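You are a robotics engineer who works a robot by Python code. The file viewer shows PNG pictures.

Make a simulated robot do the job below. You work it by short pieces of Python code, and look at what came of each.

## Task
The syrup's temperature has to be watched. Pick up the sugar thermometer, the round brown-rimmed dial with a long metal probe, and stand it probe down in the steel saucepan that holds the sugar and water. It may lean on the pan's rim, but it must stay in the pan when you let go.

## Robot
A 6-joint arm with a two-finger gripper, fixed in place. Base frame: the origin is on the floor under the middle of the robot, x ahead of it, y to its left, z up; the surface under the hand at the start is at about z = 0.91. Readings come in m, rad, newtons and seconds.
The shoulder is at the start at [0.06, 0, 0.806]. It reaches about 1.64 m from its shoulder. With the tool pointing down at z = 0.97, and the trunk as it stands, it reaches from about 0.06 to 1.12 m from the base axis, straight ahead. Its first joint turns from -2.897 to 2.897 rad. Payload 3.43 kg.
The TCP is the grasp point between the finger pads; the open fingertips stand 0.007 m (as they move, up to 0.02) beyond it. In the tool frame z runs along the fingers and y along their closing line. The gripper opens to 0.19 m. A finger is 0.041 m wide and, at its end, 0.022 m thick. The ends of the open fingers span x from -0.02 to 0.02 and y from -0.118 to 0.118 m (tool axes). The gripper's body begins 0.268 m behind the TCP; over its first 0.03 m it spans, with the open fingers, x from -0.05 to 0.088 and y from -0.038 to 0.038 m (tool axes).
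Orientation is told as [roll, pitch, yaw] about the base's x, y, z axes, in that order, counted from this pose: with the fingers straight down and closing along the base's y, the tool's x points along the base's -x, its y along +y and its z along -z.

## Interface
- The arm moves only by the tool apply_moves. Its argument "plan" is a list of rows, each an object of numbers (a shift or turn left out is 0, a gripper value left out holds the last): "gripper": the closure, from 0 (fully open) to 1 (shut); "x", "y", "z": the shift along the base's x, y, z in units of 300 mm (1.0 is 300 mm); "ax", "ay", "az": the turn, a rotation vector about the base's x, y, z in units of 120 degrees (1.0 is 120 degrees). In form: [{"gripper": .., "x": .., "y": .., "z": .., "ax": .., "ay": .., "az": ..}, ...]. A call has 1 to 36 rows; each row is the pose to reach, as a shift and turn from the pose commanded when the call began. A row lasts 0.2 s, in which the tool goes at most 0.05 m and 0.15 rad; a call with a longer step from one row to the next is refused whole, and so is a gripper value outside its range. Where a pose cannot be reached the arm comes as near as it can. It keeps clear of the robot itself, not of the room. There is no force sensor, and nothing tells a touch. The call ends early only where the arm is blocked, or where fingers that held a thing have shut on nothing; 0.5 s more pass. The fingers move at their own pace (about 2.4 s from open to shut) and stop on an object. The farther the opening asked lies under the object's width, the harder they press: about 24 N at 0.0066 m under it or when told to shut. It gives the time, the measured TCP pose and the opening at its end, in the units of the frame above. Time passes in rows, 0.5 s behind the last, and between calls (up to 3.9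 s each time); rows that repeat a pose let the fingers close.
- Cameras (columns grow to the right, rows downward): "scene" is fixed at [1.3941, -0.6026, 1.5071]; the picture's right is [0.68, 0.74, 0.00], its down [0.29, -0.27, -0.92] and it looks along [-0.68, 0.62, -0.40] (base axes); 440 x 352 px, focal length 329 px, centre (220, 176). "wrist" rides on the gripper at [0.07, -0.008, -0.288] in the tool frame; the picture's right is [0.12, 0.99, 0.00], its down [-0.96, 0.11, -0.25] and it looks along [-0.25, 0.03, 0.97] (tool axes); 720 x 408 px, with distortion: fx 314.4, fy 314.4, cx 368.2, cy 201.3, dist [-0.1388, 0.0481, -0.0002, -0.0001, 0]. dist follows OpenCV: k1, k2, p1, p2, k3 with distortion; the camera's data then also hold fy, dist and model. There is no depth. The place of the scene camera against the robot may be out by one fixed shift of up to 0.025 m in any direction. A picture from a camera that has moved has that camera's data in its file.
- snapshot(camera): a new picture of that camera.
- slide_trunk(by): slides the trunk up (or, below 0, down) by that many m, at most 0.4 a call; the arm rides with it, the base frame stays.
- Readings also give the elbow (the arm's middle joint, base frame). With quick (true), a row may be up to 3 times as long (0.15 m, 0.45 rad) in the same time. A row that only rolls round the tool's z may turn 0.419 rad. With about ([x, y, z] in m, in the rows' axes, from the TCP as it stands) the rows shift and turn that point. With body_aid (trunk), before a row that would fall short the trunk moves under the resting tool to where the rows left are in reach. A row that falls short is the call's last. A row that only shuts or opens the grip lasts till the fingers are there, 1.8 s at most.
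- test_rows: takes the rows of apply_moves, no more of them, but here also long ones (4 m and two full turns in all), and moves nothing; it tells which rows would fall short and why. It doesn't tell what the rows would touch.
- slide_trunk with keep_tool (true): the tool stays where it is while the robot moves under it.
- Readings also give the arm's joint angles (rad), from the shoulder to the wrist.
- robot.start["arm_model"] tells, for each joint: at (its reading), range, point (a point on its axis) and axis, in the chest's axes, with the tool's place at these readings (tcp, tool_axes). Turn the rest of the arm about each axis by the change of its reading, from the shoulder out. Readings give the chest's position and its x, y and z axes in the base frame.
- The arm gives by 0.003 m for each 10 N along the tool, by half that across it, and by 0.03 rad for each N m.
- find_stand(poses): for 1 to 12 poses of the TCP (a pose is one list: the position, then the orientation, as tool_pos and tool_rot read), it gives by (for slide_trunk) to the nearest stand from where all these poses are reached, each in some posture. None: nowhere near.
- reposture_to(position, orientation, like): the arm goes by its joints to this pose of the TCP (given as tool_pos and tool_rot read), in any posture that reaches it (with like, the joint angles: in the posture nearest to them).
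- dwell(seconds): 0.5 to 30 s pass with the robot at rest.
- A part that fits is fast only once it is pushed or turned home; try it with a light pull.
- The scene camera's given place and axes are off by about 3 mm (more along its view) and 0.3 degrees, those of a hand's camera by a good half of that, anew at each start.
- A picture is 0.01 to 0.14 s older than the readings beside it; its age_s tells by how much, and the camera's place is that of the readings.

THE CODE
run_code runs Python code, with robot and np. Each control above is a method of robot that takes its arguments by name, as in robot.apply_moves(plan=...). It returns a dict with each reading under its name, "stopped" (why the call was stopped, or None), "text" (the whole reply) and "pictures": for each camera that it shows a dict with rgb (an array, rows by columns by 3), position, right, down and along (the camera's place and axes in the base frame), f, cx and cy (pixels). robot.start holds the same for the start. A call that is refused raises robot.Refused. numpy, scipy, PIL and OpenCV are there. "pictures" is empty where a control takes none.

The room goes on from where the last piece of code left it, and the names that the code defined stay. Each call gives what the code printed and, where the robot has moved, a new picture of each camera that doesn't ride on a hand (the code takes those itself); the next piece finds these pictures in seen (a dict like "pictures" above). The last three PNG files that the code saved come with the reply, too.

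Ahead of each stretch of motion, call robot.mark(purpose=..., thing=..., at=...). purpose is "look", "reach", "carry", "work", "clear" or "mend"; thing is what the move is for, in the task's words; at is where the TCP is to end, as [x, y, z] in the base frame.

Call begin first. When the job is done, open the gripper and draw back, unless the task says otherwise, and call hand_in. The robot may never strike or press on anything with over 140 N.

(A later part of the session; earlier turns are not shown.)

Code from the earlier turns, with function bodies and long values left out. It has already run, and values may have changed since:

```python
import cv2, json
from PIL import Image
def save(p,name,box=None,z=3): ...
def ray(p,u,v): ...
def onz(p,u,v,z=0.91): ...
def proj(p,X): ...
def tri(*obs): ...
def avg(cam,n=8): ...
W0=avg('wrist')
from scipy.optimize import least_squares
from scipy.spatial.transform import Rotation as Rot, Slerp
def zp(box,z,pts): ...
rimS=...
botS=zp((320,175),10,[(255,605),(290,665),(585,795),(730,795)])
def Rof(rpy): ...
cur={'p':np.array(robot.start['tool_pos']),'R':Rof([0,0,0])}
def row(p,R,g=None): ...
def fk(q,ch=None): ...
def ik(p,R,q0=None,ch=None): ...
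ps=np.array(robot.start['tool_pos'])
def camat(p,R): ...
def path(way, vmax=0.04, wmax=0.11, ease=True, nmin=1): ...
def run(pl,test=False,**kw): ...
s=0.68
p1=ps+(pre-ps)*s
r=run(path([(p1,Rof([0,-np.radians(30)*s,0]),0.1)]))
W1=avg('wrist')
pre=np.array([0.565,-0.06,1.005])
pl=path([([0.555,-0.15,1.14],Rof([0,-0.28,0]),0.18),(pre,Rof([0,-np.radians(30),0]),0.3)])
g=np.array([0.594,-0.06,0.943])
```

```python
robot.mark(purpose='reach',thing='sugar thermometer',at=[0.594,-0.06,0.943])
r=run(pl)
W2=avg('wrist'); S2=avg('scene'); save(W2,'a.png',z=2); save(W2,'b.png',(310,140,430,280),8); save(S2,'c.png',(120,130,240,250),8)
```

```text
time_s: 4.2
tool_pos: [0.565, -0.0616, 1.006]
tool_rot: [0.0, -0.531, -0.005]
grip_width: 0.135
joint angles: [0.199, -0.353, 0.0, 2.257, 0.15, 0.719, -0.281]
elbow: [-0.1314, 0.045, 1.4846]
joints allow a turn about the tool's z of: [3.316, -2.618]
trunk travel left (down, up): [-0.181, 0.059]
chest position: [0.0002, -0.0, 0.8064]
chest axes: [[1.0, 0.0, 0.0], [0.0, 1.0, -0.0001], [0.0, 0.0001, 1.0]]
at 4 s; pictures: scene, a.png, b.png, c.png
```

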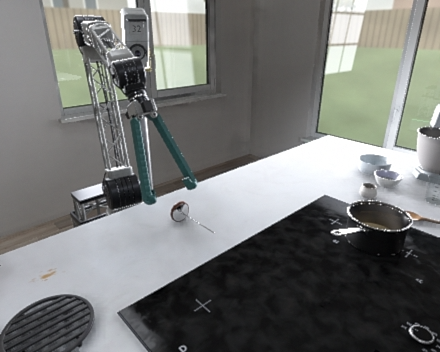

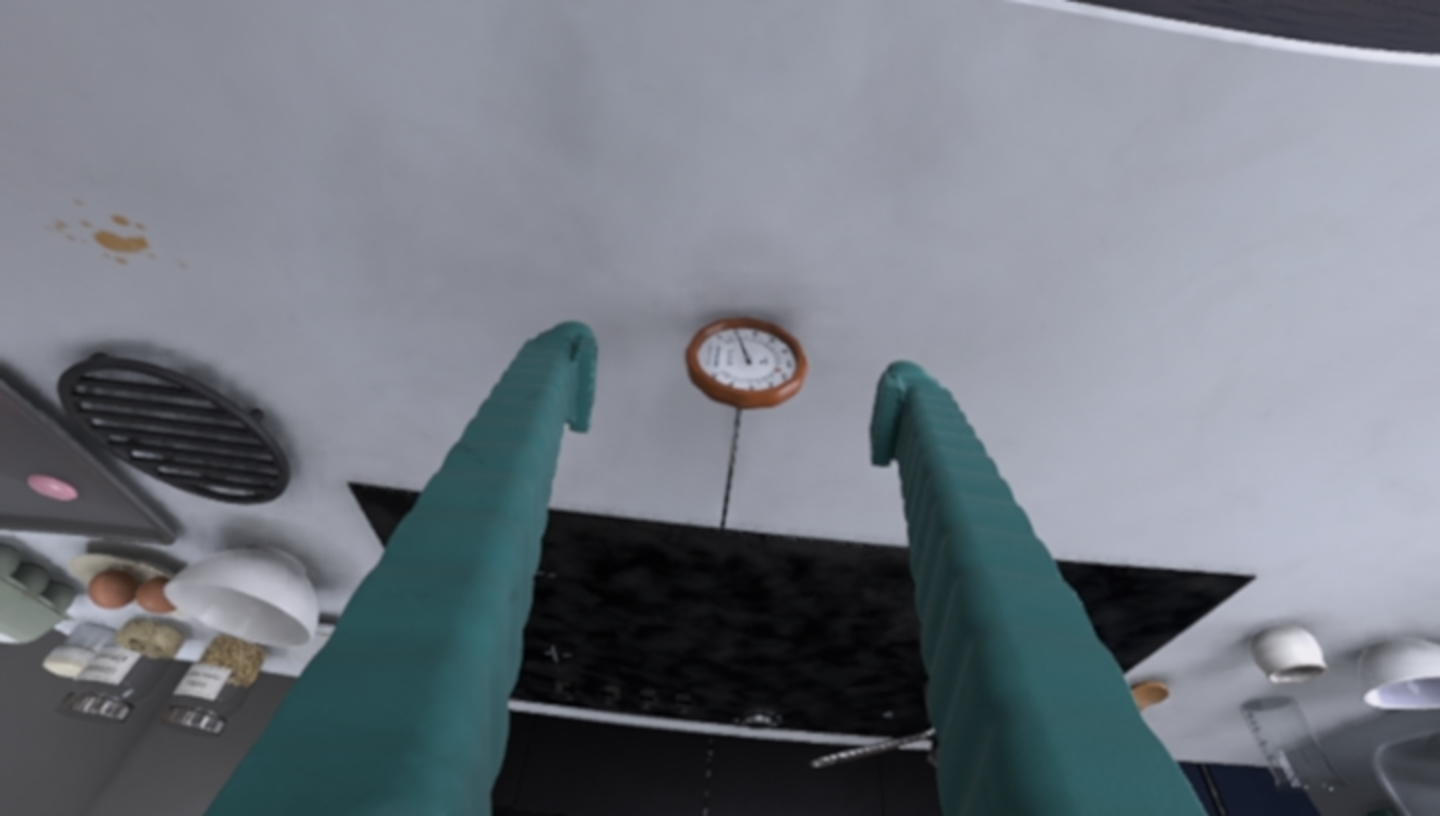

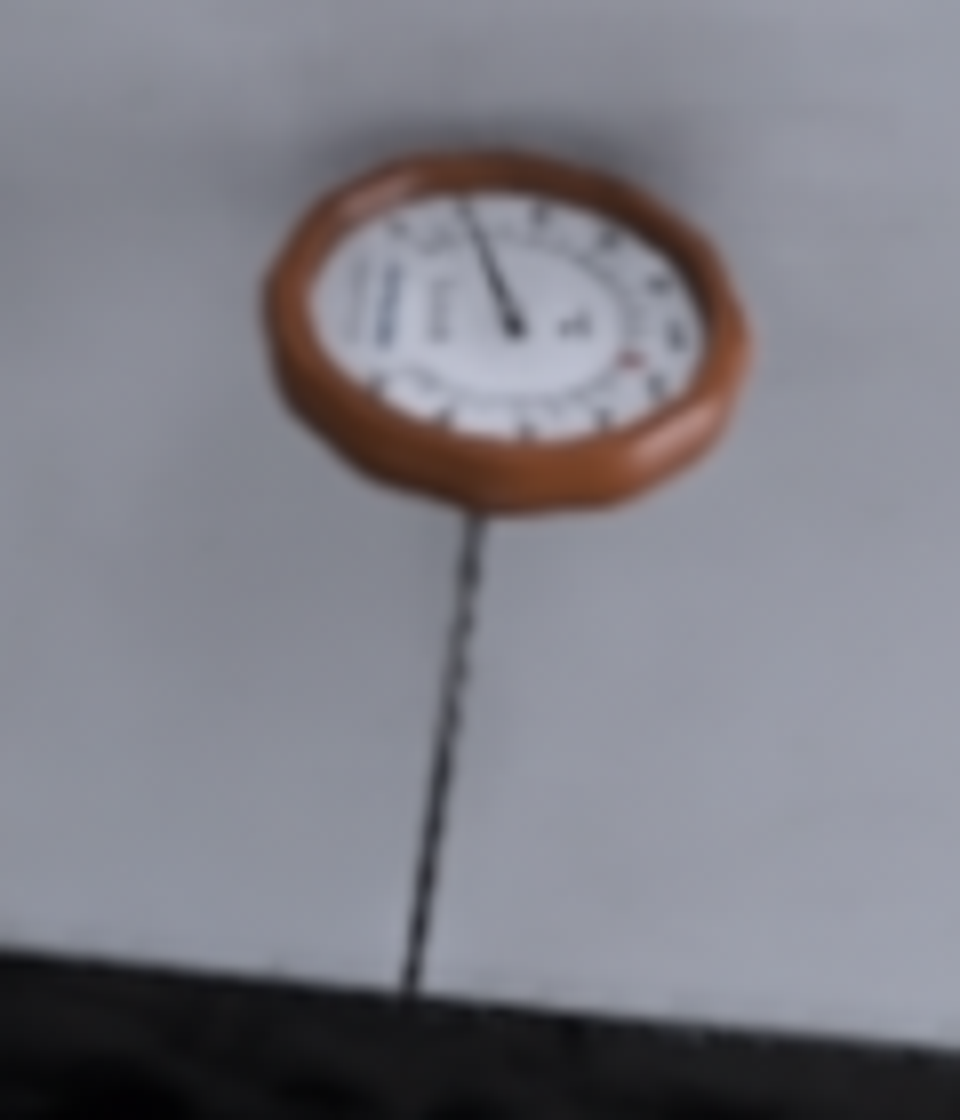

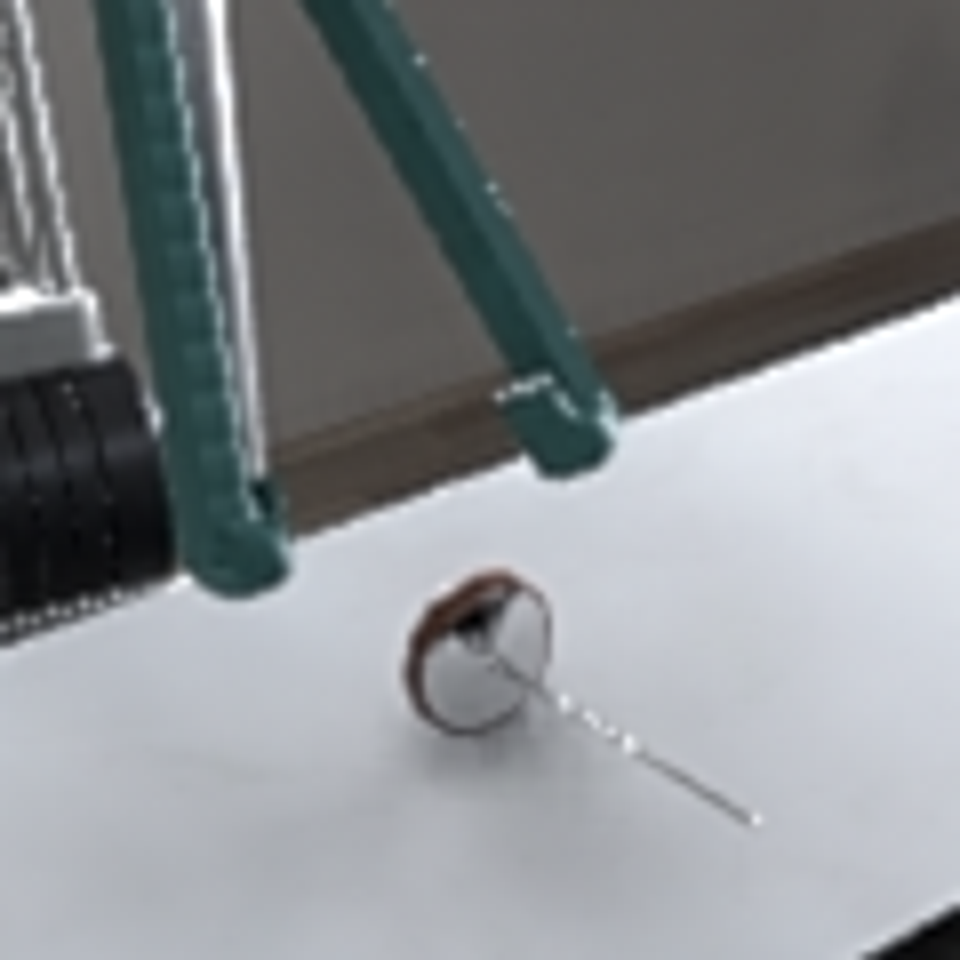

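```python
def tile(items,name,half=10,z=14):
    ims=[]
    for p,u,v in items:
        Mx=np.array([[z,0,(half-u)*z],[0,z,(half-v)*z]],float)
        a=cv2.warpAffine(p['rgb'].astype(np.float32),Mx,(2*half*z,2*half*z),flags=cv2.INTER_CUBIC)
        a=np.clip((a-a.min())/(a.max()-a.min())*255,0,255).astype(np.uint8).copy()
        cv2.drawMarker(a,(half*z,half*z),(255,0,0),cv2.MARKER_CROSS,14,1);ims.append(a)
    while len(ims)%4: ims.append(np.zeros_like(ims[0]))
    Image.fromarray(np.vstack([np.hstack(ims[i:i+4]) for i in range(0,len(ims),4)])).save(name)
OB={'hobA':[(W0,341.7,289.1),(W1,292.7,258.5),(W2,173,240.5),(S2,117.3,312.3)],
'hobB':[(W0,636.5,313.6),(W1,628,291),(W2,627.5,287.5),(S2,324.5,194.3)],
'stain':[(W0,325.2,191.3),(W1,263,150),(W2,59.5,109.3),(S2,50,270)],
'cross':[(W0,384,387.7),(W1,346.5,355.5),(W2,277.7,326.3)],}
tile(sum(OB.values(),[]),'a.png')
save(W2,'b.png',(390,340,490,408),10)
```

```text
at 4 s; pictures: a.png, b.png
```

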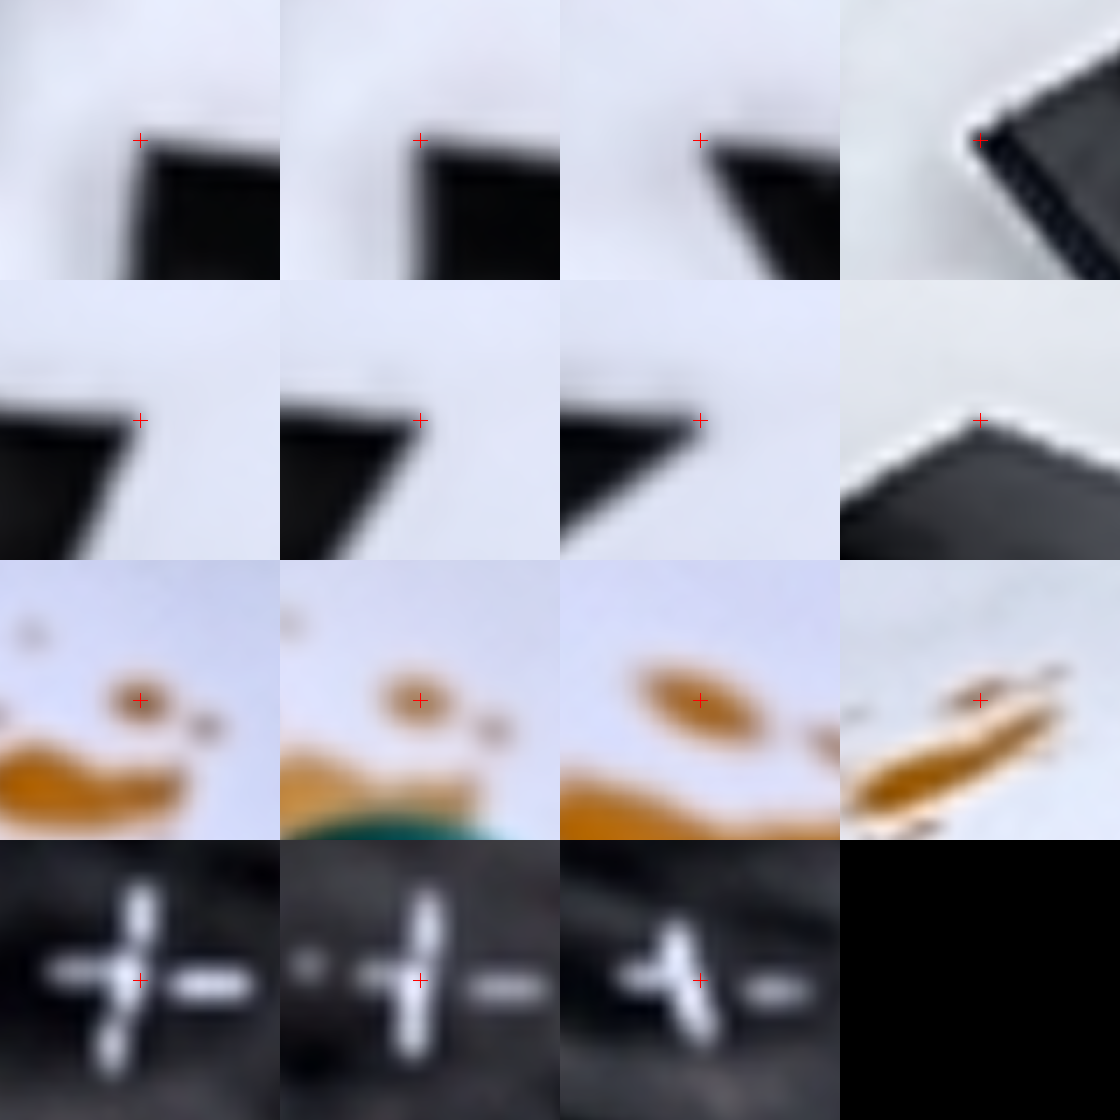

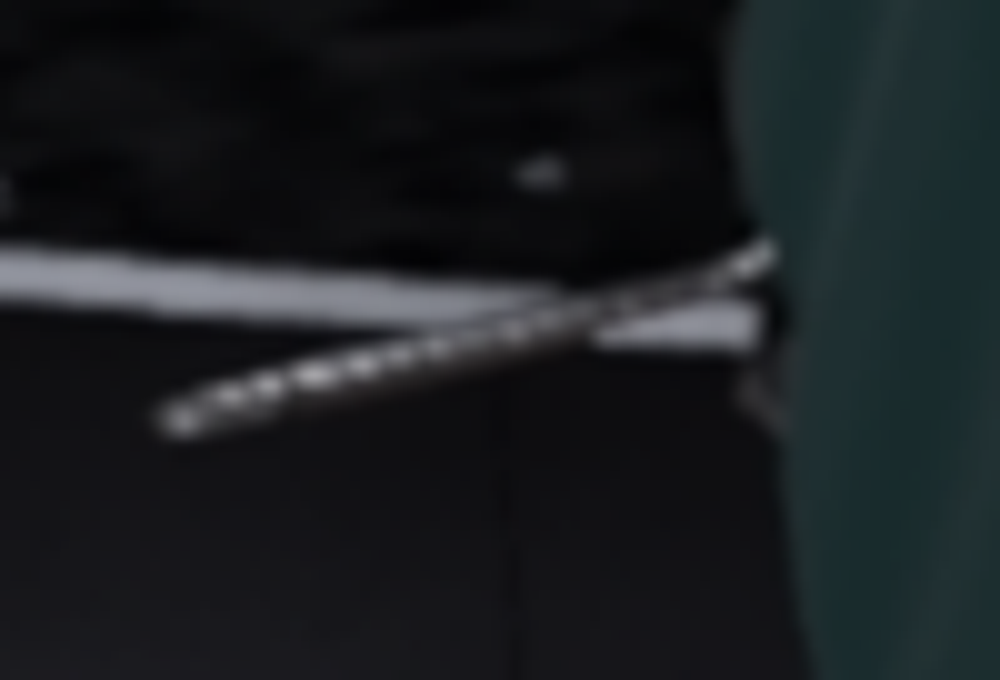

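```python
OB={'hobA':[(W0,341.7,289.2),(W1,292.7,258.6),(W2,173.1,240.6),(S2,116.6,312.2)],
'hobB':[(W0,636.4,313.5),(W1,628.4,290.8),(W2,628.3,287.4),(S2,324.7,194.4)],
'stain':[(W0,325.2,191.5),(W1,262.8,150.1),(W2,59.6,109.5),(S2,49.8,269.4)],
'cross':[(W0,383.1,387.5),(W1,346.3,355.2),(W2,276.9,326.3)],
'cross2':[(W0,392.6,331.2),(W1,353,303),(S2,202.4,305.3)],
'tip':[(W0,475.9,290.7),(W1,443.1,264.8),(S2,214.3,232.2)],
'handle':[(W2,405.3,381.7),(S2,330.8,232.2)],
}
def adj(p,x):
    c=dict(p); B=np.c_[p['right'],p['down'],p['along']]
    dx=x[:6] if 'dist' in p else x[6:12]
    D=Rot.from_rotvec(B@dx[3:]); c['position']=p['position']+B@dx[:3]
    for k in ('right','down','along'): c[k]=D.apply(p[k])
    return c
sig=np.r_[[.002,.002,.003],[.003]*3,[.015]*3,[.005]*3]
def ba(OB):
    names=list(OB)
    def f(x):
        o=[x[:12]/sig]
        for i,n in enumerate(names):
            for p,u,v in OB[n]: o.append((proj(adj(p,x),x[12+3*i:15+3*i])[0]-[u,v])/(1.5 if n=='handle' else 0.4))
        return np.concatenate(o)
    x0=np.r_[np.zeros(12),np.concatenate([tri(*OB[n])[0] for n in names])]
    rr=least_squares(f,x0,x_scale=0.001);print(rr.x[:12],np.std(rr.fun))
    for i,n in enumerate(names):print(n,rr.x[12+3*i:15+3*i])
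    return rr.x[:12]
X=ba(OB)
A0,A1,A2,SA=[adj(p,X) for p in (W0,W1,W2,S2)]
# dial silhouette fit: torus with major R-a, minor a
d2=zp((310,140),8,[(265,290),(275,380),(360,472),(490,518),(615,508),(715,440),(750,345),(715,250),(620,178),(510,148),(410,156),(320,205)])
d1=zp((370,140),8,[(600,420),(620,375),(680,360),(760,372),(650,472),(720,502)])
dS=zp((120,130),8,[(405,670),(425,608),(500,570),(540,590),(553,640),(520,715),(465,737),(420,715)])
th=np.linspace(0,2*np.pi,360)
def circ(c,n,R):
    n=n/np.linalg.norm(n);a=np.cross(n,[0.01,1,0.02]);a/=np.linalg.norm(a);b=np.cross(n,a)
    return c+R*(np.outer(np.cos(th),a)+np.outer(np.sin(th),b))
def f(q):
    C=circ(q[:3],np.array([1,q[3],q[4]]),q[5]-q[6]);o=[]
    for p,pts,wt in((A2,d2,1),(A1,d1,.7),(SA,dS,.4)):
        for u,v in pts:
            o.append(wt*(np.linalg.norm(np.cross(C-p['position'],ray(p,u,v)),axis=1).min()-q[6]))
    return o
rr=least_squares(f,[0.594,-0.06,0.943,0,0,0.033,0.006],x_scale=[.001]*3+[.01]*2+[.001]*2);print(rr.x,np.std(rr.fun))
for u,v in zp((310,140),8,[(515,325),(477,525),(410,985)]):print(onz(A2,u,v,rr.x[2]))
for z in (0.99,0.995,1.0,1.005,1.01):
    P=np.array([onz(SA,u,v,z) for u,v in rimS])
    r_=least_squares(lambda q:np.hypot(P[:,0]-q[0],P[:,1]-q[1])-q[2],[1,0.3,0.09])
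    B=np.array([onz(SA,u,v,0.92) for u,v in botS])
    print(z,r_.x,np.std(r_.fun),np.hypot(*(B[:,:2]-r_.x[:2]).T))
```

```text
[ 0.     -0.0002 -0.0024 -0.0008  0.0001  0.0002 -0.0063  0.0158  0.0195
 -0.0027  0.0014  0.0005] 0.5643023778357888
hobA [ 0.8175 -0.3941  0.9115]
hobB [0.8192 0.4684 0.9114]
stain [ 0.5631 -0.4566  0.9107]
cross [ 1.136  -0.2412  0.9137]
cross2 [ 0.9329 -0.2412  0.9122]
tip [ 0.7653 -0.0549  0.9455]
handle [1.0603 0.0678 1.0344]
[ 0.5937 -0.0552  0.9456 -0.0263 -0.02    0.0356  0.0066] 0.0004966546399234643
[ 0.594  -0.0543  0.9456]
[ 0.6358 -0.0557  0.9456]
[ 0.7636 -0.0561  0.9456]
0.99 [1.073  0.3262 0.0875] 0.0010388895151065185 [0.092  0.1001 0.1062 0.1014]
0.995 [1.0761 0.3168 0.0866] 0.0010283927228029004 [0.0869 0.0926 0.0965 0.0933]
1.0 [1.0793 0.3075 0.0857] 0.0010178959304993306 [0.0827 0.0855 0.0869 0.0856]
1.005 [1.0824 0.2981 0.0848] 0.001007399138195776 [0.0796 0.0791 0.0774 0.0784]
1.01 [1.0855 0.2888 0.0839] 0.0009969023458921509 [0.0775 0.0733 0.0679 0.0718]
at 4 s; pictures: none, as the robot has not moved
```

```python
cur['p']=np.array(r['tool_pos']);cur['R']=Rof([0,-0.527,-0.003])
print(proj(A2,np.array(r['tool_pos'])))
dial=np.array([0.594,-0.055,0.9456]); tip=np.array([0.7655,-0.055,0.9455])
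Rg=Rof([0,-np.radians(38),0]); g=dial-0.003*Rg.apply([0,0,-1]); print(g)
pl=path([(g,Rg,0.5)],vmax=0.018)
run(pl,test=True)
yaw=np.radians(16); u=np.array([np.cos(yaw),np.sin(yaw),0]); pc=np.array([1.082,0.30,0])
tipT=Rg.inv().apply(tip-g); dialT=Rg.inv().apply(dial-g)
def bytip(s,z,el):
    R=Rof([0,np.radians(el-38),yaw]); return pc+s*u+[0,0,z]-R.apply(tipT),R,0.7
keep=dict(cur); cur.update(p=g,R=Rg)
way=[(g+[0.012,0,0.05],Rg,.7),(np.array([0.72,0.08,1.09]),Rof([0,-0.55,0.1]),.7),bytip(-0.02,1.05,18),bytip(0.04,0.98,32),bytip(0.072,0.923,40)]
p2=path(way); cur.update(keep)
for w_ in way: print(w_[0],ik(w_[0],w_[1]))
run(pl+p2,test=True)
```

```text
[[366.5669 197.858 ]]
[ 0.5922 -0.055   0.948 ]
6 every row is in reach
[ 0.6042 -0.055   0.998 ] (array([ 0.1882, -0.3448, -0.    ,  2.3317,  0.2372,  0.5121, -0.3564]), np.float64(1.1387340209375757e-08))
[0.72 0.08 1.09] (array([-0.1308, -0.155 ,  0.    ,  1.9533, -0.0228,  0.7936,  0.0425]), np.float64(5.486575028280275e-12))
[0.905  0.2493 1.1059] (array([-0.2885,  0.2549,  0.    ,  1.3762, -0.0036,  1.1614,  0.0104]), np.float64(7.314166053297072e-12))
[0.9804 0.2709 1.0739] (array([-0.2867,  0.5519, -0.    ,  0.9109, -0.0009,  1.5741,  0.0077]), np.float64(1.2009575368833383e-08))
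[1.0251 0.2837 1.0363] (array([-0.2859,  0.7979,  0.    ,  0.4987,  0.0002,  1.8799,  0.0071]), np.float64(1.0981937615967932e-10))
25 every row is in reach
at 4 s; pictures: scene
```

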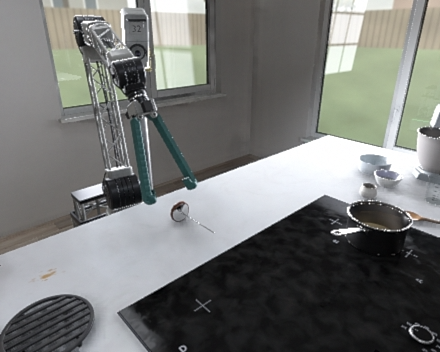

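```python
robot.mark(purpose='reach',thing='sugar thermometer',at=[float(v) for v in g])
pl=path([(g,Rg,0.5)],vmax=0.018)+[(g,Rg,0.56),(g,Rg,0.61),(g,Rg,0.66),(g,Rg,0.72)]
r=run(pl)
W3=avg('wrist'); S3=avg('scene'); save(W3,'a.png',z=2); save(W3,'b.png',(300,150,430,310),7); save(S3,'c.png',(120,140,240,260),8)
```

```text
time_s: 7.7
tool_pos: [0.593, -0.0548, 0.9469]
tool_rot: [0.001, -0.666, 0.001]
grip_width: 0.0708
joint angles: [0.199, -0.332, 0.0, 2.429, 0.319, 0.407, -0.456]
elbow: [-0.1218, 0.0351, 1.4911]
joints allow a turn about the tool's z of: [3.491, -2.618]
trunk travel left (down, up): [-0.181, 0.059]
chest position: [0.0002, -0.0, 0.8064]
chest axes: [[1.0, 0.0, 0.0], [0.0, 1.0, -0.0001], [0.0, 0.0001, 1.0]]
at 8 s; pictures: scene, a.png, b.png, c.png
```

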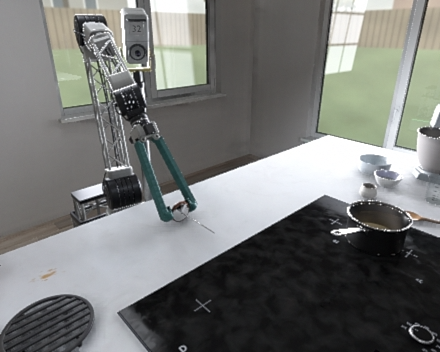

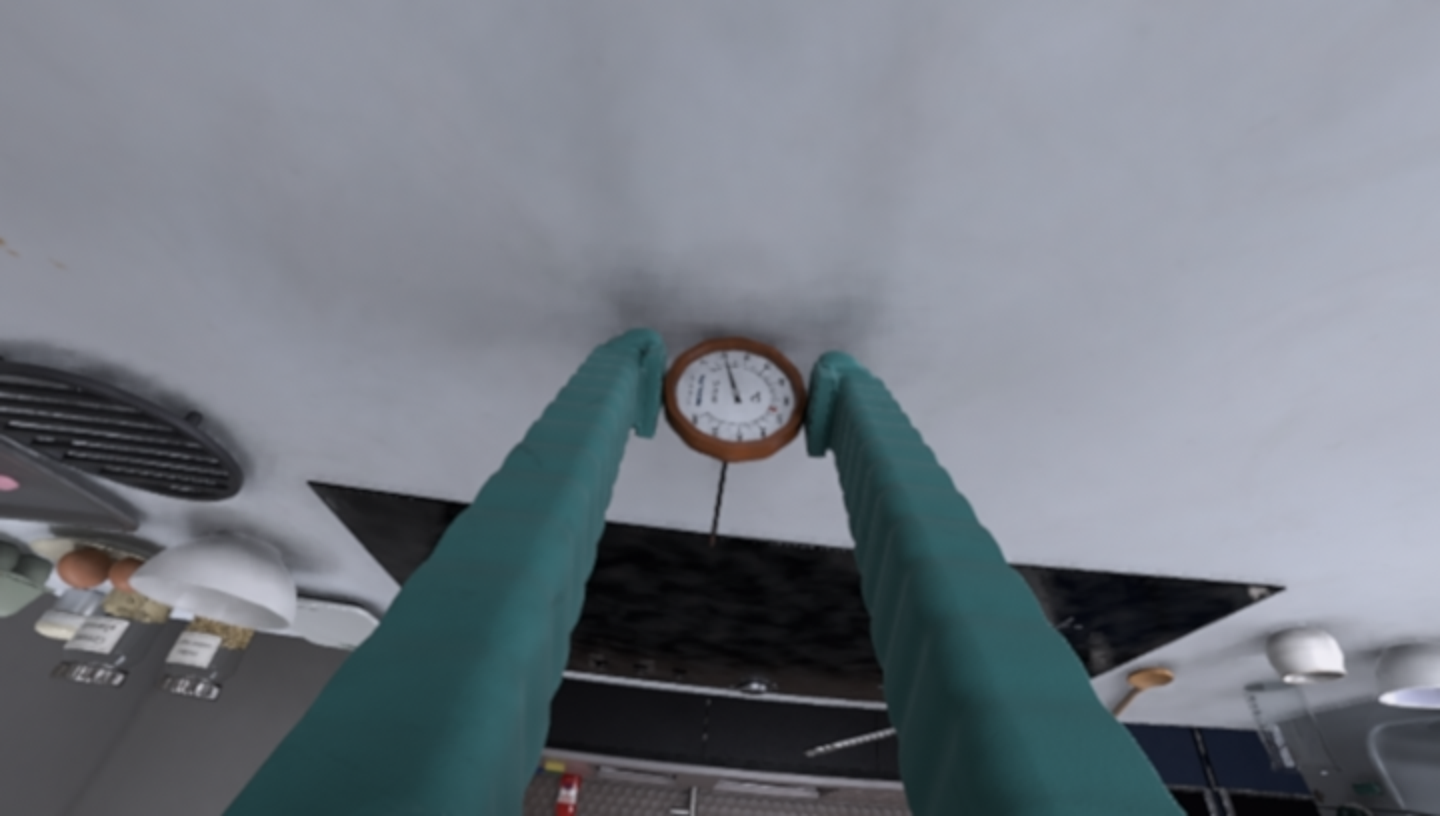

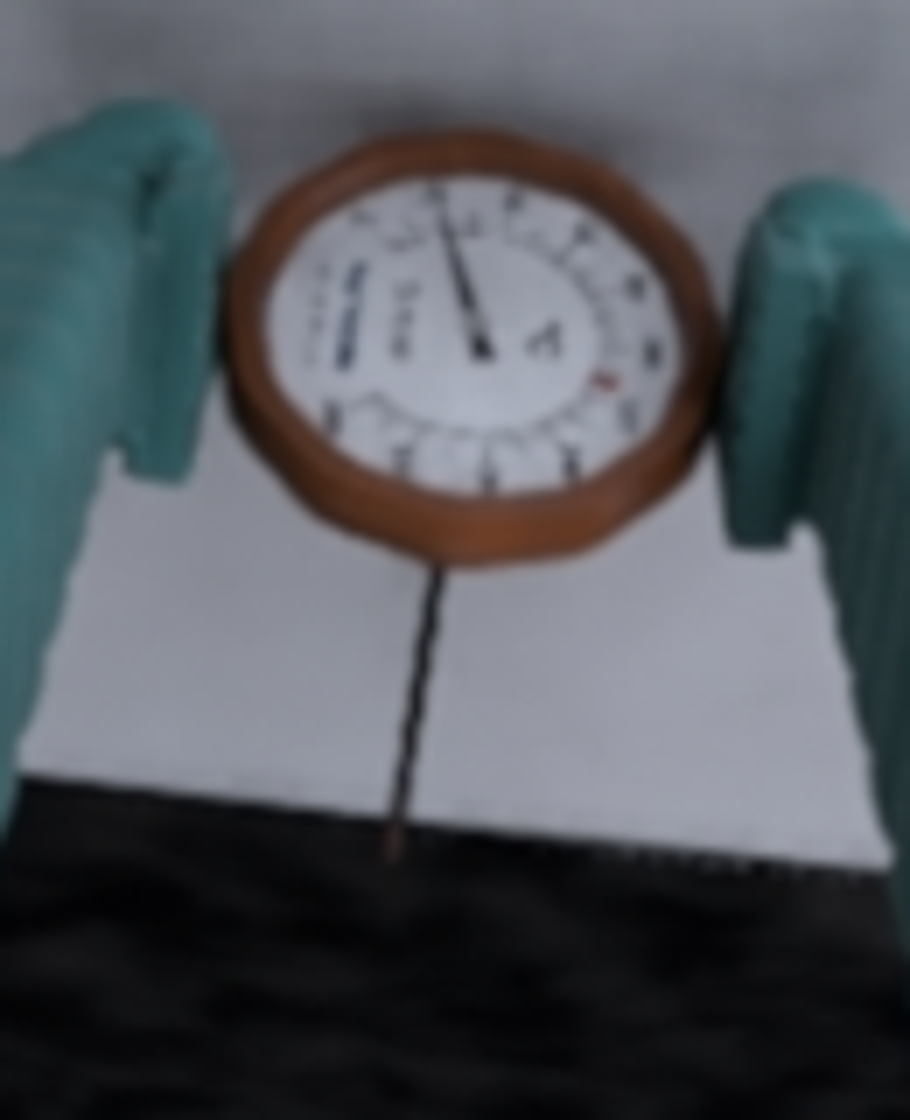

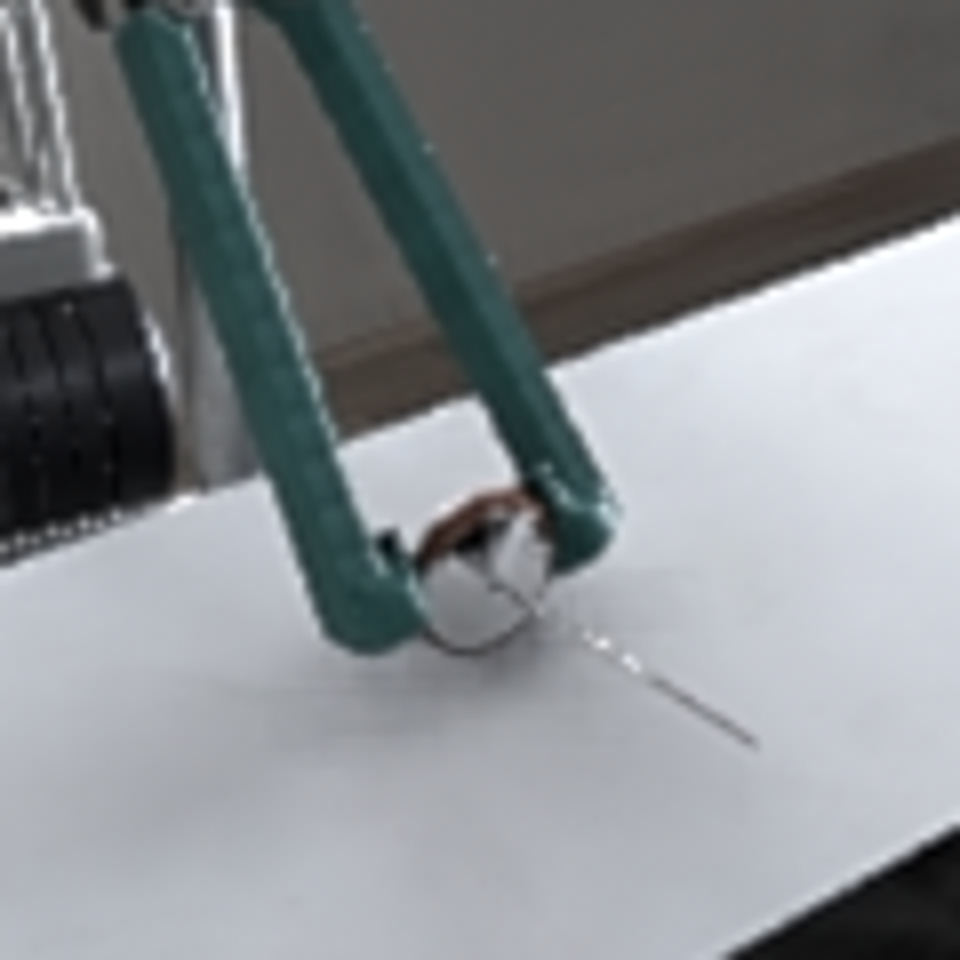

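```python
A3=adj(W3,X);SA=adj(S3,X)
t3=tri((A3,*zp((300,150),7,[(393,864)])[0]),(SA,*zp((120,140),8,[(759,747)])[0]));print(t3)
Rm=Rof(r['tool_rot']);pm=np.array(r['tool_pos'])
tipT=Rm.inv().apply(t3[0]-pm); dialT=Rm.inv().apply(dial-pm);print(tipT,dialT)
def bytip(s,z,el,gr=0.72):
    R=Rof([0,np.radians(el-38),yaw]); return pc+s*u+[0,0,z]-R.apply(tipT),R,gr
way=[(g+[0.012,0.002,0.05],Rg,.72),(np.array([0.72,0.10,1.095]),Rof([0,-0.55,0.14]),.72),bytip(0.0,1.045,22)]
pl=path(way,vmax=0.035)
run(pl,test=True)
robot.mark(purpose='carry',thing='sugar thermometer',at=[1.025,0.284,1.036])
r=run(pl)
W4=avg('wrist'); S4=avg('scene'); save(W4,'a.png',z=2); save(W4,'b.png',(280,150,440,350),6); save(S4,'c.png',(280,130,440,270),7)
```

```text
(array([ 0.7667, -0.0553,  0.9447]), [np.float64(0.00026177493825047036), np.float64(0.0002617749382503144)])
[ 0.1352 -0.0008 -0.109 ] [-0.     -0.0002 -0.0016]
18 every row is in reach
time_s: 11.8
tool_pos: [0.9284, 0.2578, 1.1115]
tool_rot: [-0.001, -0.288, 0.282]
grip_width: 0.0708
joint angles: [-0.291, 0.332, 0.0, 1.236, -0.005, 1.286, 0.012]
elbow: [0.3256, 0.0801, 1.4572]
joints allow a turn about the tool's z of: [2.967, -2.967]
trunk travel left (down, up): [-0.181, 0.059]
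chest position: [0.0002, 0.0001, 0.8064]
chest axes: [[1.0, 0.0, 0.0], [0.0, 1.0, -0.0001], [0.0, 0.0001, 1.0]]
at 12 s; pictures: scene, a.png, b.png, c.png
```

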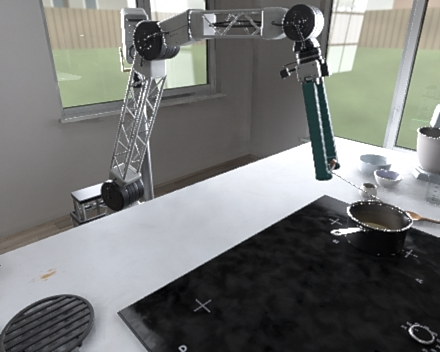

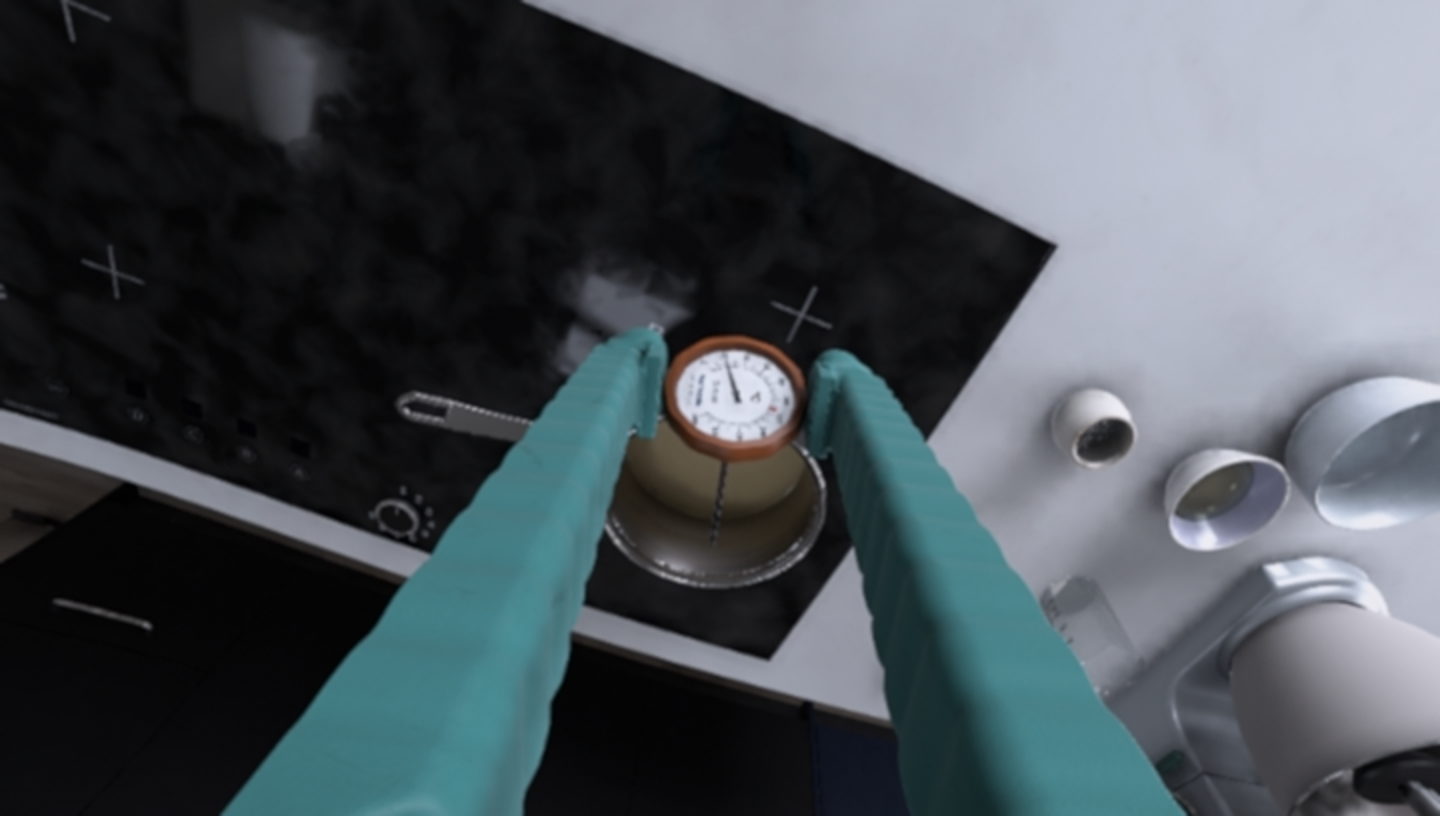

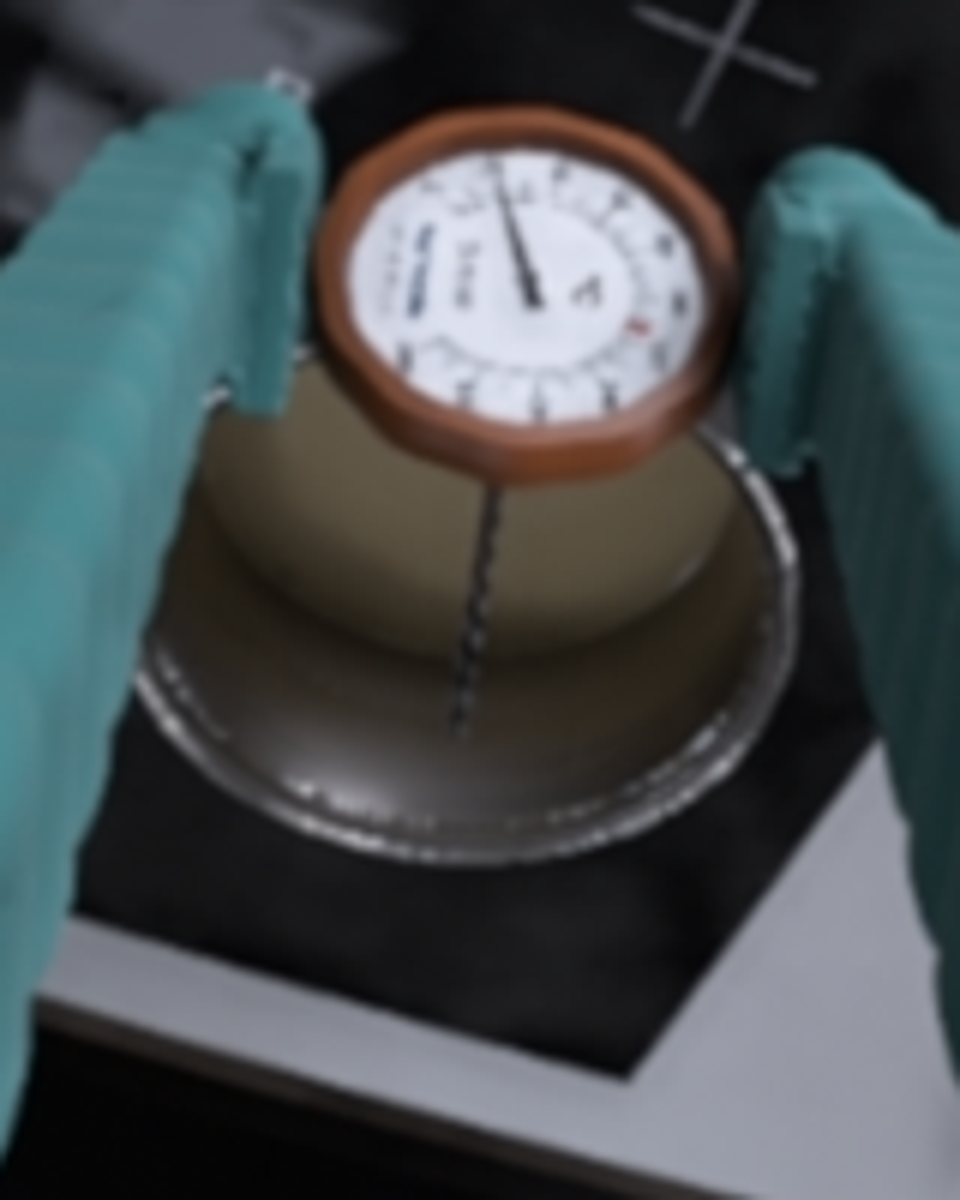

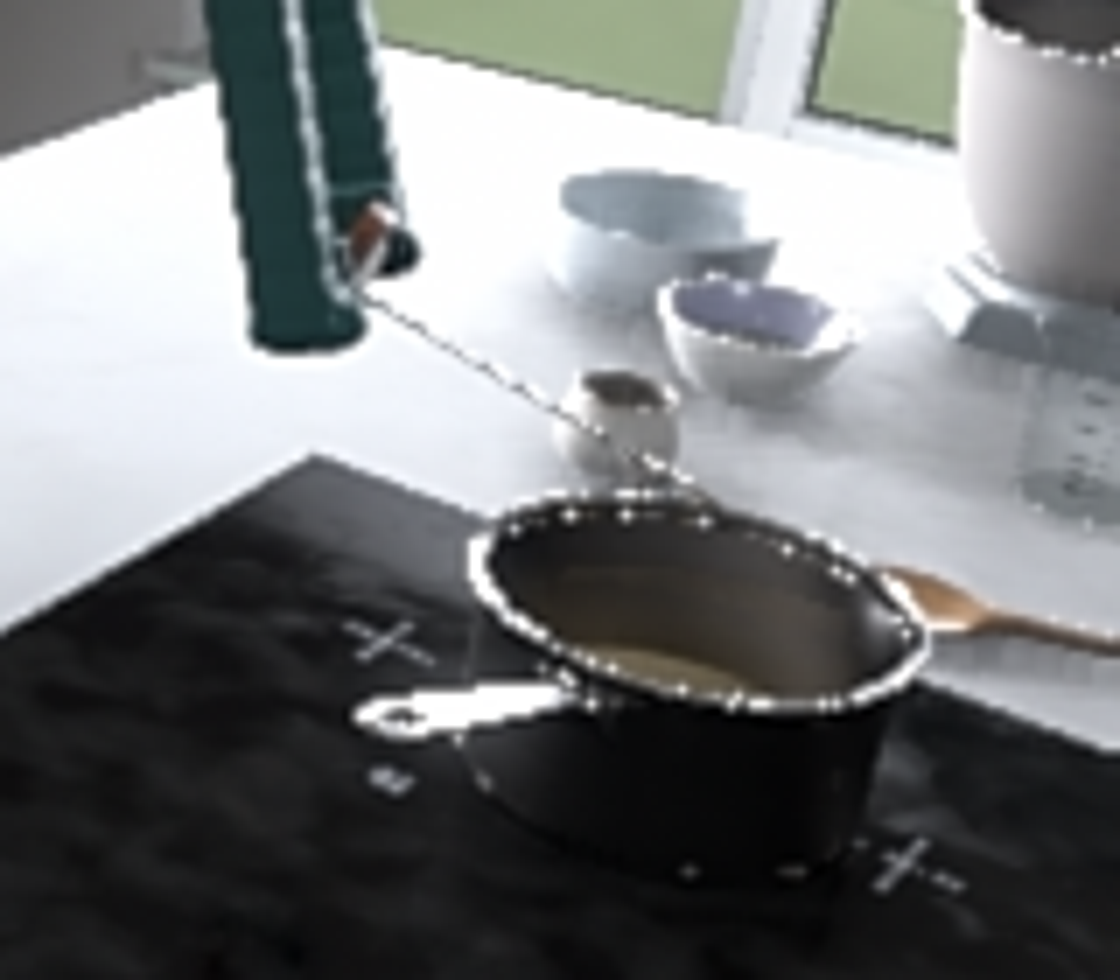

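```python
OB['hobB'].append((W4,528.8,122.3)); OB['cross'].append((W4,56.3,135.8)); OB['cross2'].append((W4,32,0.5))
OB['cross2'].pop()
OB['cross3']=[(W4,400.5,157),(S4,*zp((280,130),7,[(388,641)])[0])]
OB['handle'].append((W4,197.5,202))
tile([OB['hobB'][-1],OB['cross'][-1]]+OB['cross3']+OB['handle'],'c.png')
X=ba(OB); A4=adj(W4,X); SA=adj(S4,X)
rimW=zp((280,150),6,[(140,680),(190,745),(250,797),(340,840),(420,857),(500,858),(590,843),(680,800),(740,745),(783,660),(793,560),(770,495),(738,452),(302,351),(213,397)])
def f(q):
    o=[]
    for p,pts in((A4,rimW),(SA,rimS)):
        C=circ(q[:3],np.array([0,0,1.]),q[3]); 
        for u_,v_ in pts:
            P=onz(p,u_,v_,q[2]); d=P-q[:3]; n=d/np.linalg.norm(d); rr=ray(p,u_,v_); t=np.cross([0,0,1],n); m=np.cross(t,rr); m/=np.linalg.norm(m)
            o.append((np.linalg.norm(d)-q[3])*abs(m@n))
    return o
rr=least_squares(f,[1.08,.3,1.0,.085]);print(rr.x,np.std(rr.fun)); rim=rr.x
flW=zp((280,150),6,[(205,490),(250,570),(330,630),(410,657),(520,657),(610,628),(690,570),(730,505)])
flS=zp((320,175),10,[(450,470),(520,472),(600,490),(670,520)])
for z in (0.915,0.92,0.925,0.93,0.935):
    print(z,np.array([np.linalg.norm(onz(A4,a,b,z)[:2]-rim[:2]) for a,b in flW]),np.array([np.linalg.norm(onz(SA,a,b,z)[:2]-rim[:2]) for a,b in flS]))
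Rm=Rof(r['tool_rot']);pm=np.array(r['tool_pos']);tp=pm+Rm.apply(tipT)
print(tp,(proj(A4,tp)+.5-[280,150])*6,(proj(SA,tp)+.5-[280,130])*7)
def over(p,name,box,z,curves,gam=0.6):
    im=Image.fromarray((255*(p['rgb']/255)**gam).astype(np.uint8)).crop(box); im=np.array(im.resize((im.width*z,im.height*z),Image.BICUBIC))
    for C,col in curves:
        for a in (proj(p,C)+.5-box[:2])*z: cv2.circle(im,(int(a[0]),int(a[1])),1,col,-1)
    Image.fromarray(im).save(name)
ez=np.array([0,0,1.])
cv=[(circ(rim[:3],ez,rim[3])[::6],(255,0,0)),(circ(np.r_[rim[:2],0.92],ez,0.077)[::6],(0,255,0)),(np.array([tp]),(0,255,255))]
over(A4,'a.png',(290,190,430,310),8,cv);over(SA,'b.png',(330,180,430,270),11,cv)
```

```text
[ 0.0001 -0.0008 -0.003  -0.0005 -0.0003  0.0001 -0.0056  0.0164  0.0198
 -0.002  -0.0001  0.0008] 0.5799668587927803
hobA [ 0.8168 -0.3945  0.9113]
hobB [0.8176 0.4675 0.9117]
stain [ 0.5623 -0.457   0.9105]
cross [ 1.1377 -0.2415  0.9121]
cross2 [ 0.9323 -0.2415  0.912 ]
tip [ 0.7644 -0.0552  0.9455]
handle [1.0633 0.0688 1.0348]
cross3 [0.9473 0.3146 0.913 ]
[1.0811 0.2978 1.005  0.0853] 0.0007846052581344899
0.915 [0.0866 0.0916 0.0942 0.0945 0.0916 0.088  0.0845 0.0811] [0.1056 0.1103 0.1102 0.1054]
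0.92 [0.0843 0.0882 0.09   0.0901 0.0873 0.0842 0.0818 0.0794] [0.0969 0.1011 0.101  0.0966]
0.925 [0.0821 0.0848 0.0859 0.0857 0.083  0.0805 0.0791 0.0778] [0.0883 0.092  0.0917 0.0878]
0.93 [0.08   0.0816 0.0818 0.0813 0.0787 0.0768 0.0765 0.0764] [0.0798 0.0828 0.0825 0.0791]
0.935 [0.078  0.0784 0.0778 0.0768 0.0744 0.0732 0.0741 0.0752] [0.0715 0.0737 0.0733 0.0706]
[1.0829 0.3016 1.0454] [[453.7691 742.1285]] [[720.5573 500.4466]]
at 12 s; pictures: c.png, a.png, b.png
```

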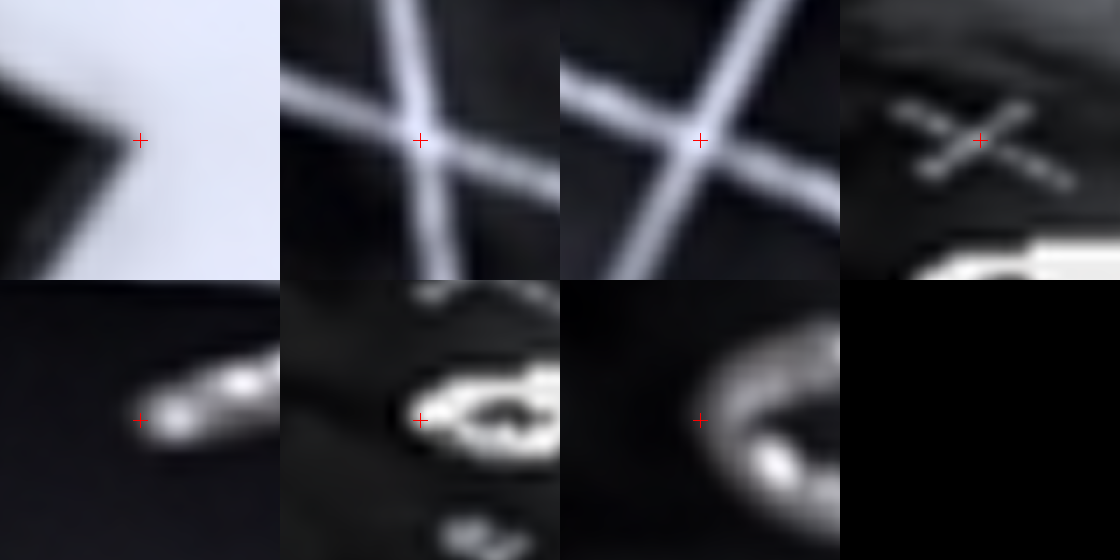

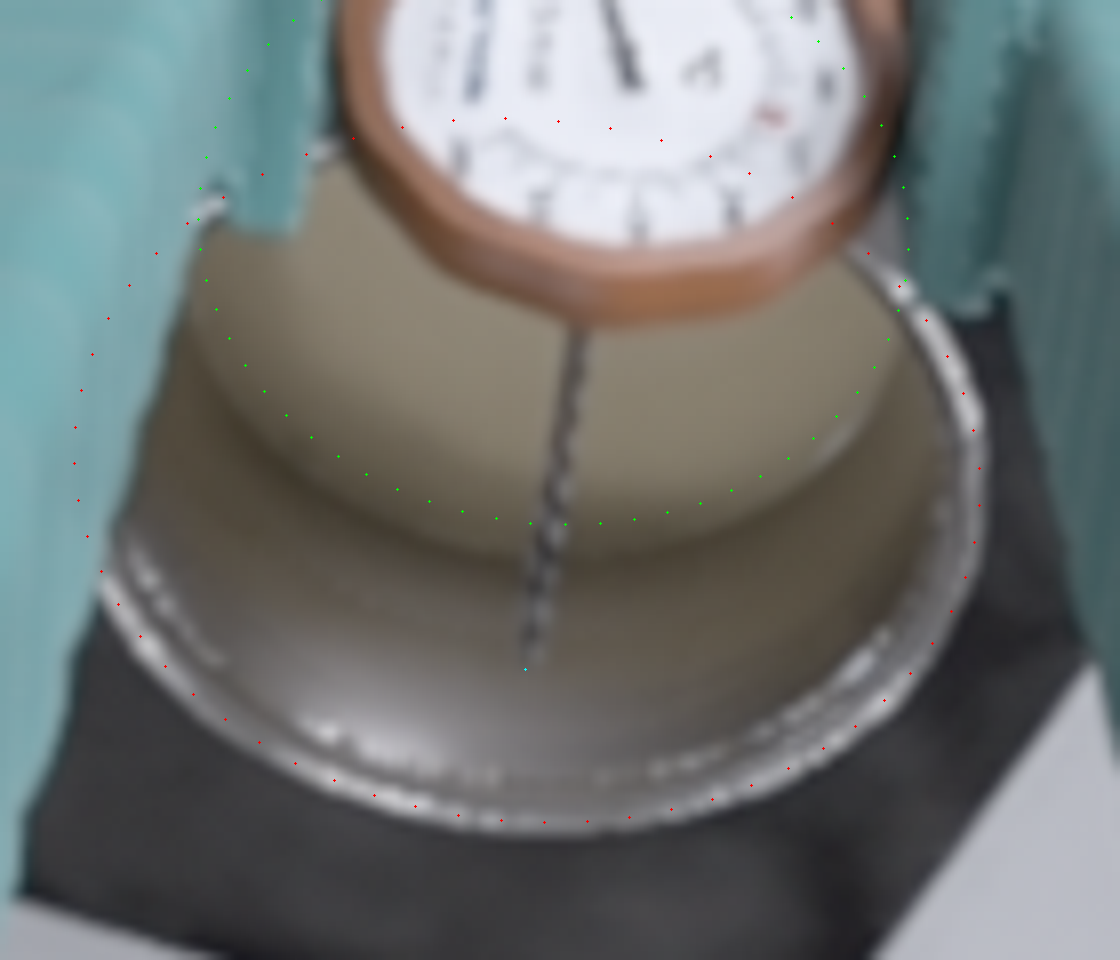

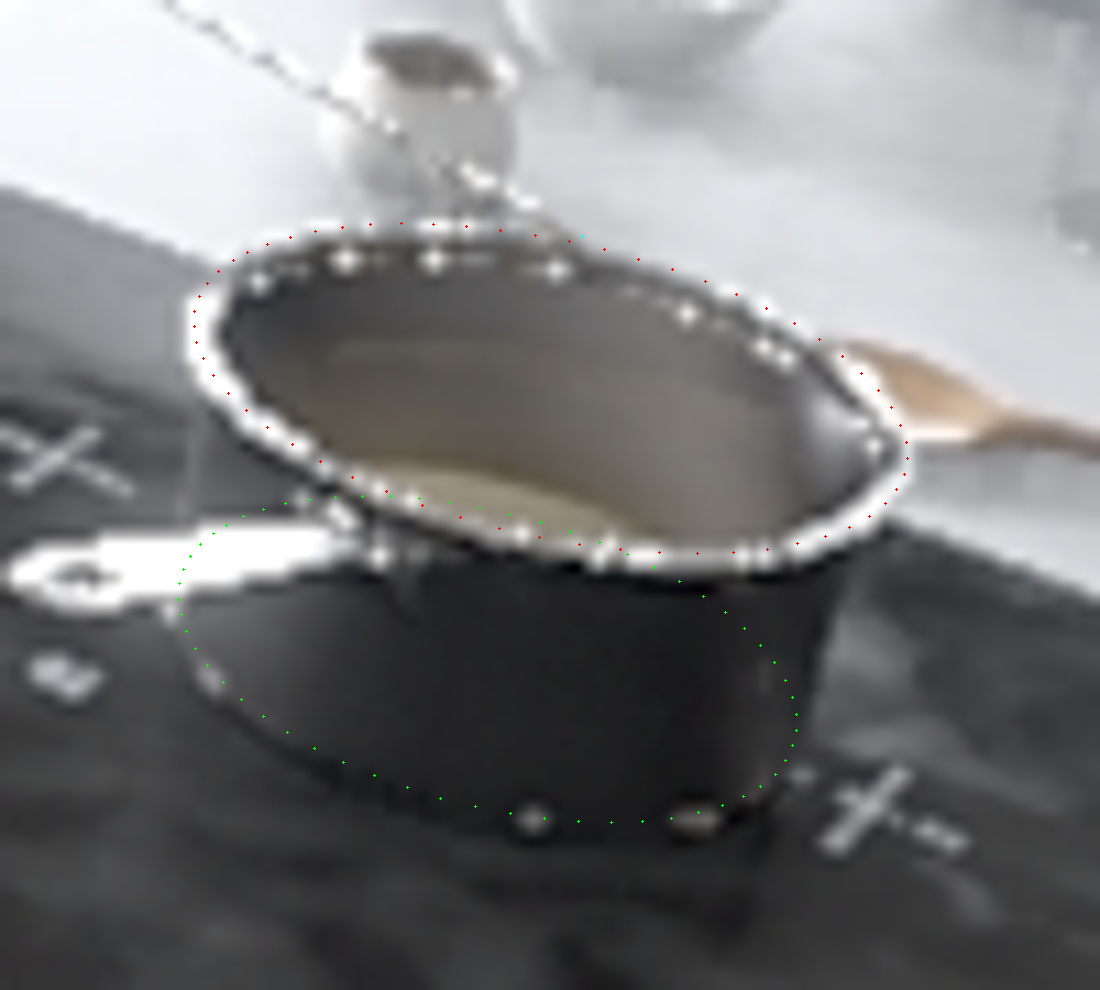

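```python
pc=np.array([1.0807,0.2972,0])
pl=path([bytip(0.045,0.985,33),bytip(0.068,0.926,41)],vmax=0.016,wmax=0.045)
run(pl,test=True)
robot.mark(purpose='carry',thing='sugar thermometer',at=[float(v) for v in pl[-1][0]])
r=run(pl)
def look():
    global W5,S5,A5,SA,tp,dp
    W5=avg('wrist'); S5=avg('scene');A5=adj(W5,X);SA=adj(S5,X)
    Rm=Rof(r['tool_rot']);pm=np.array(r['tool_pos']);tp=pm+Rm.apply(tipT);dp=pm+Rm.apply(dialT)
    v=np.cross(ez,u)
    for n,a in(('tip',tp),('dial',dp)):print(n,(a-rim[:3])@u,(a-rim[:3])@v,a[2])
    cv=[(circ(rim[:3],ez,rim[3])[::6],(255,0,0)),(circ(np.r_[rim[:2],0.932],ez,0.078)[::6],(0,255,0)),(np.array([tp,dp]),(0,255,255))]
    over(A5,'a.png',(280,140,450,330),6,cv);over(SA,'b.png',(325,170,430,270),11,cv)
look()
```

```text
10 every row is in reach
time_s: 14.3
tool_pos: [1.0233, 0.284, 1.0414]
tool_rot: [0.005, 0.049, 0.28]
grip_width: 0.0708
joint angles: [-0.283, 0.819, 0.0, 0.445, 0.007, 1.927, 0.007]
elbow: [0.5866, 0.1526, 1.2558]
joints allow a turn about the tool's z of: [2.967, -2.967]
trunk travel left (down, up): [-0.181, 0.059]
chest position: [0.0004, 0.0001, 0.8063]
chest axes: [[1.0, 0.0, -0.0002], [0.0, 1.0, -0.0002], [0.0002, 0.0002, 1.0]]
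tip 0.07036671757378023 0.002500828380554907 0.925880501040702
dial -0.05943684265703674 0.0024467791454074773 1.0397621028920725
at 14 s; pictures: scene, a.png, b.png
```

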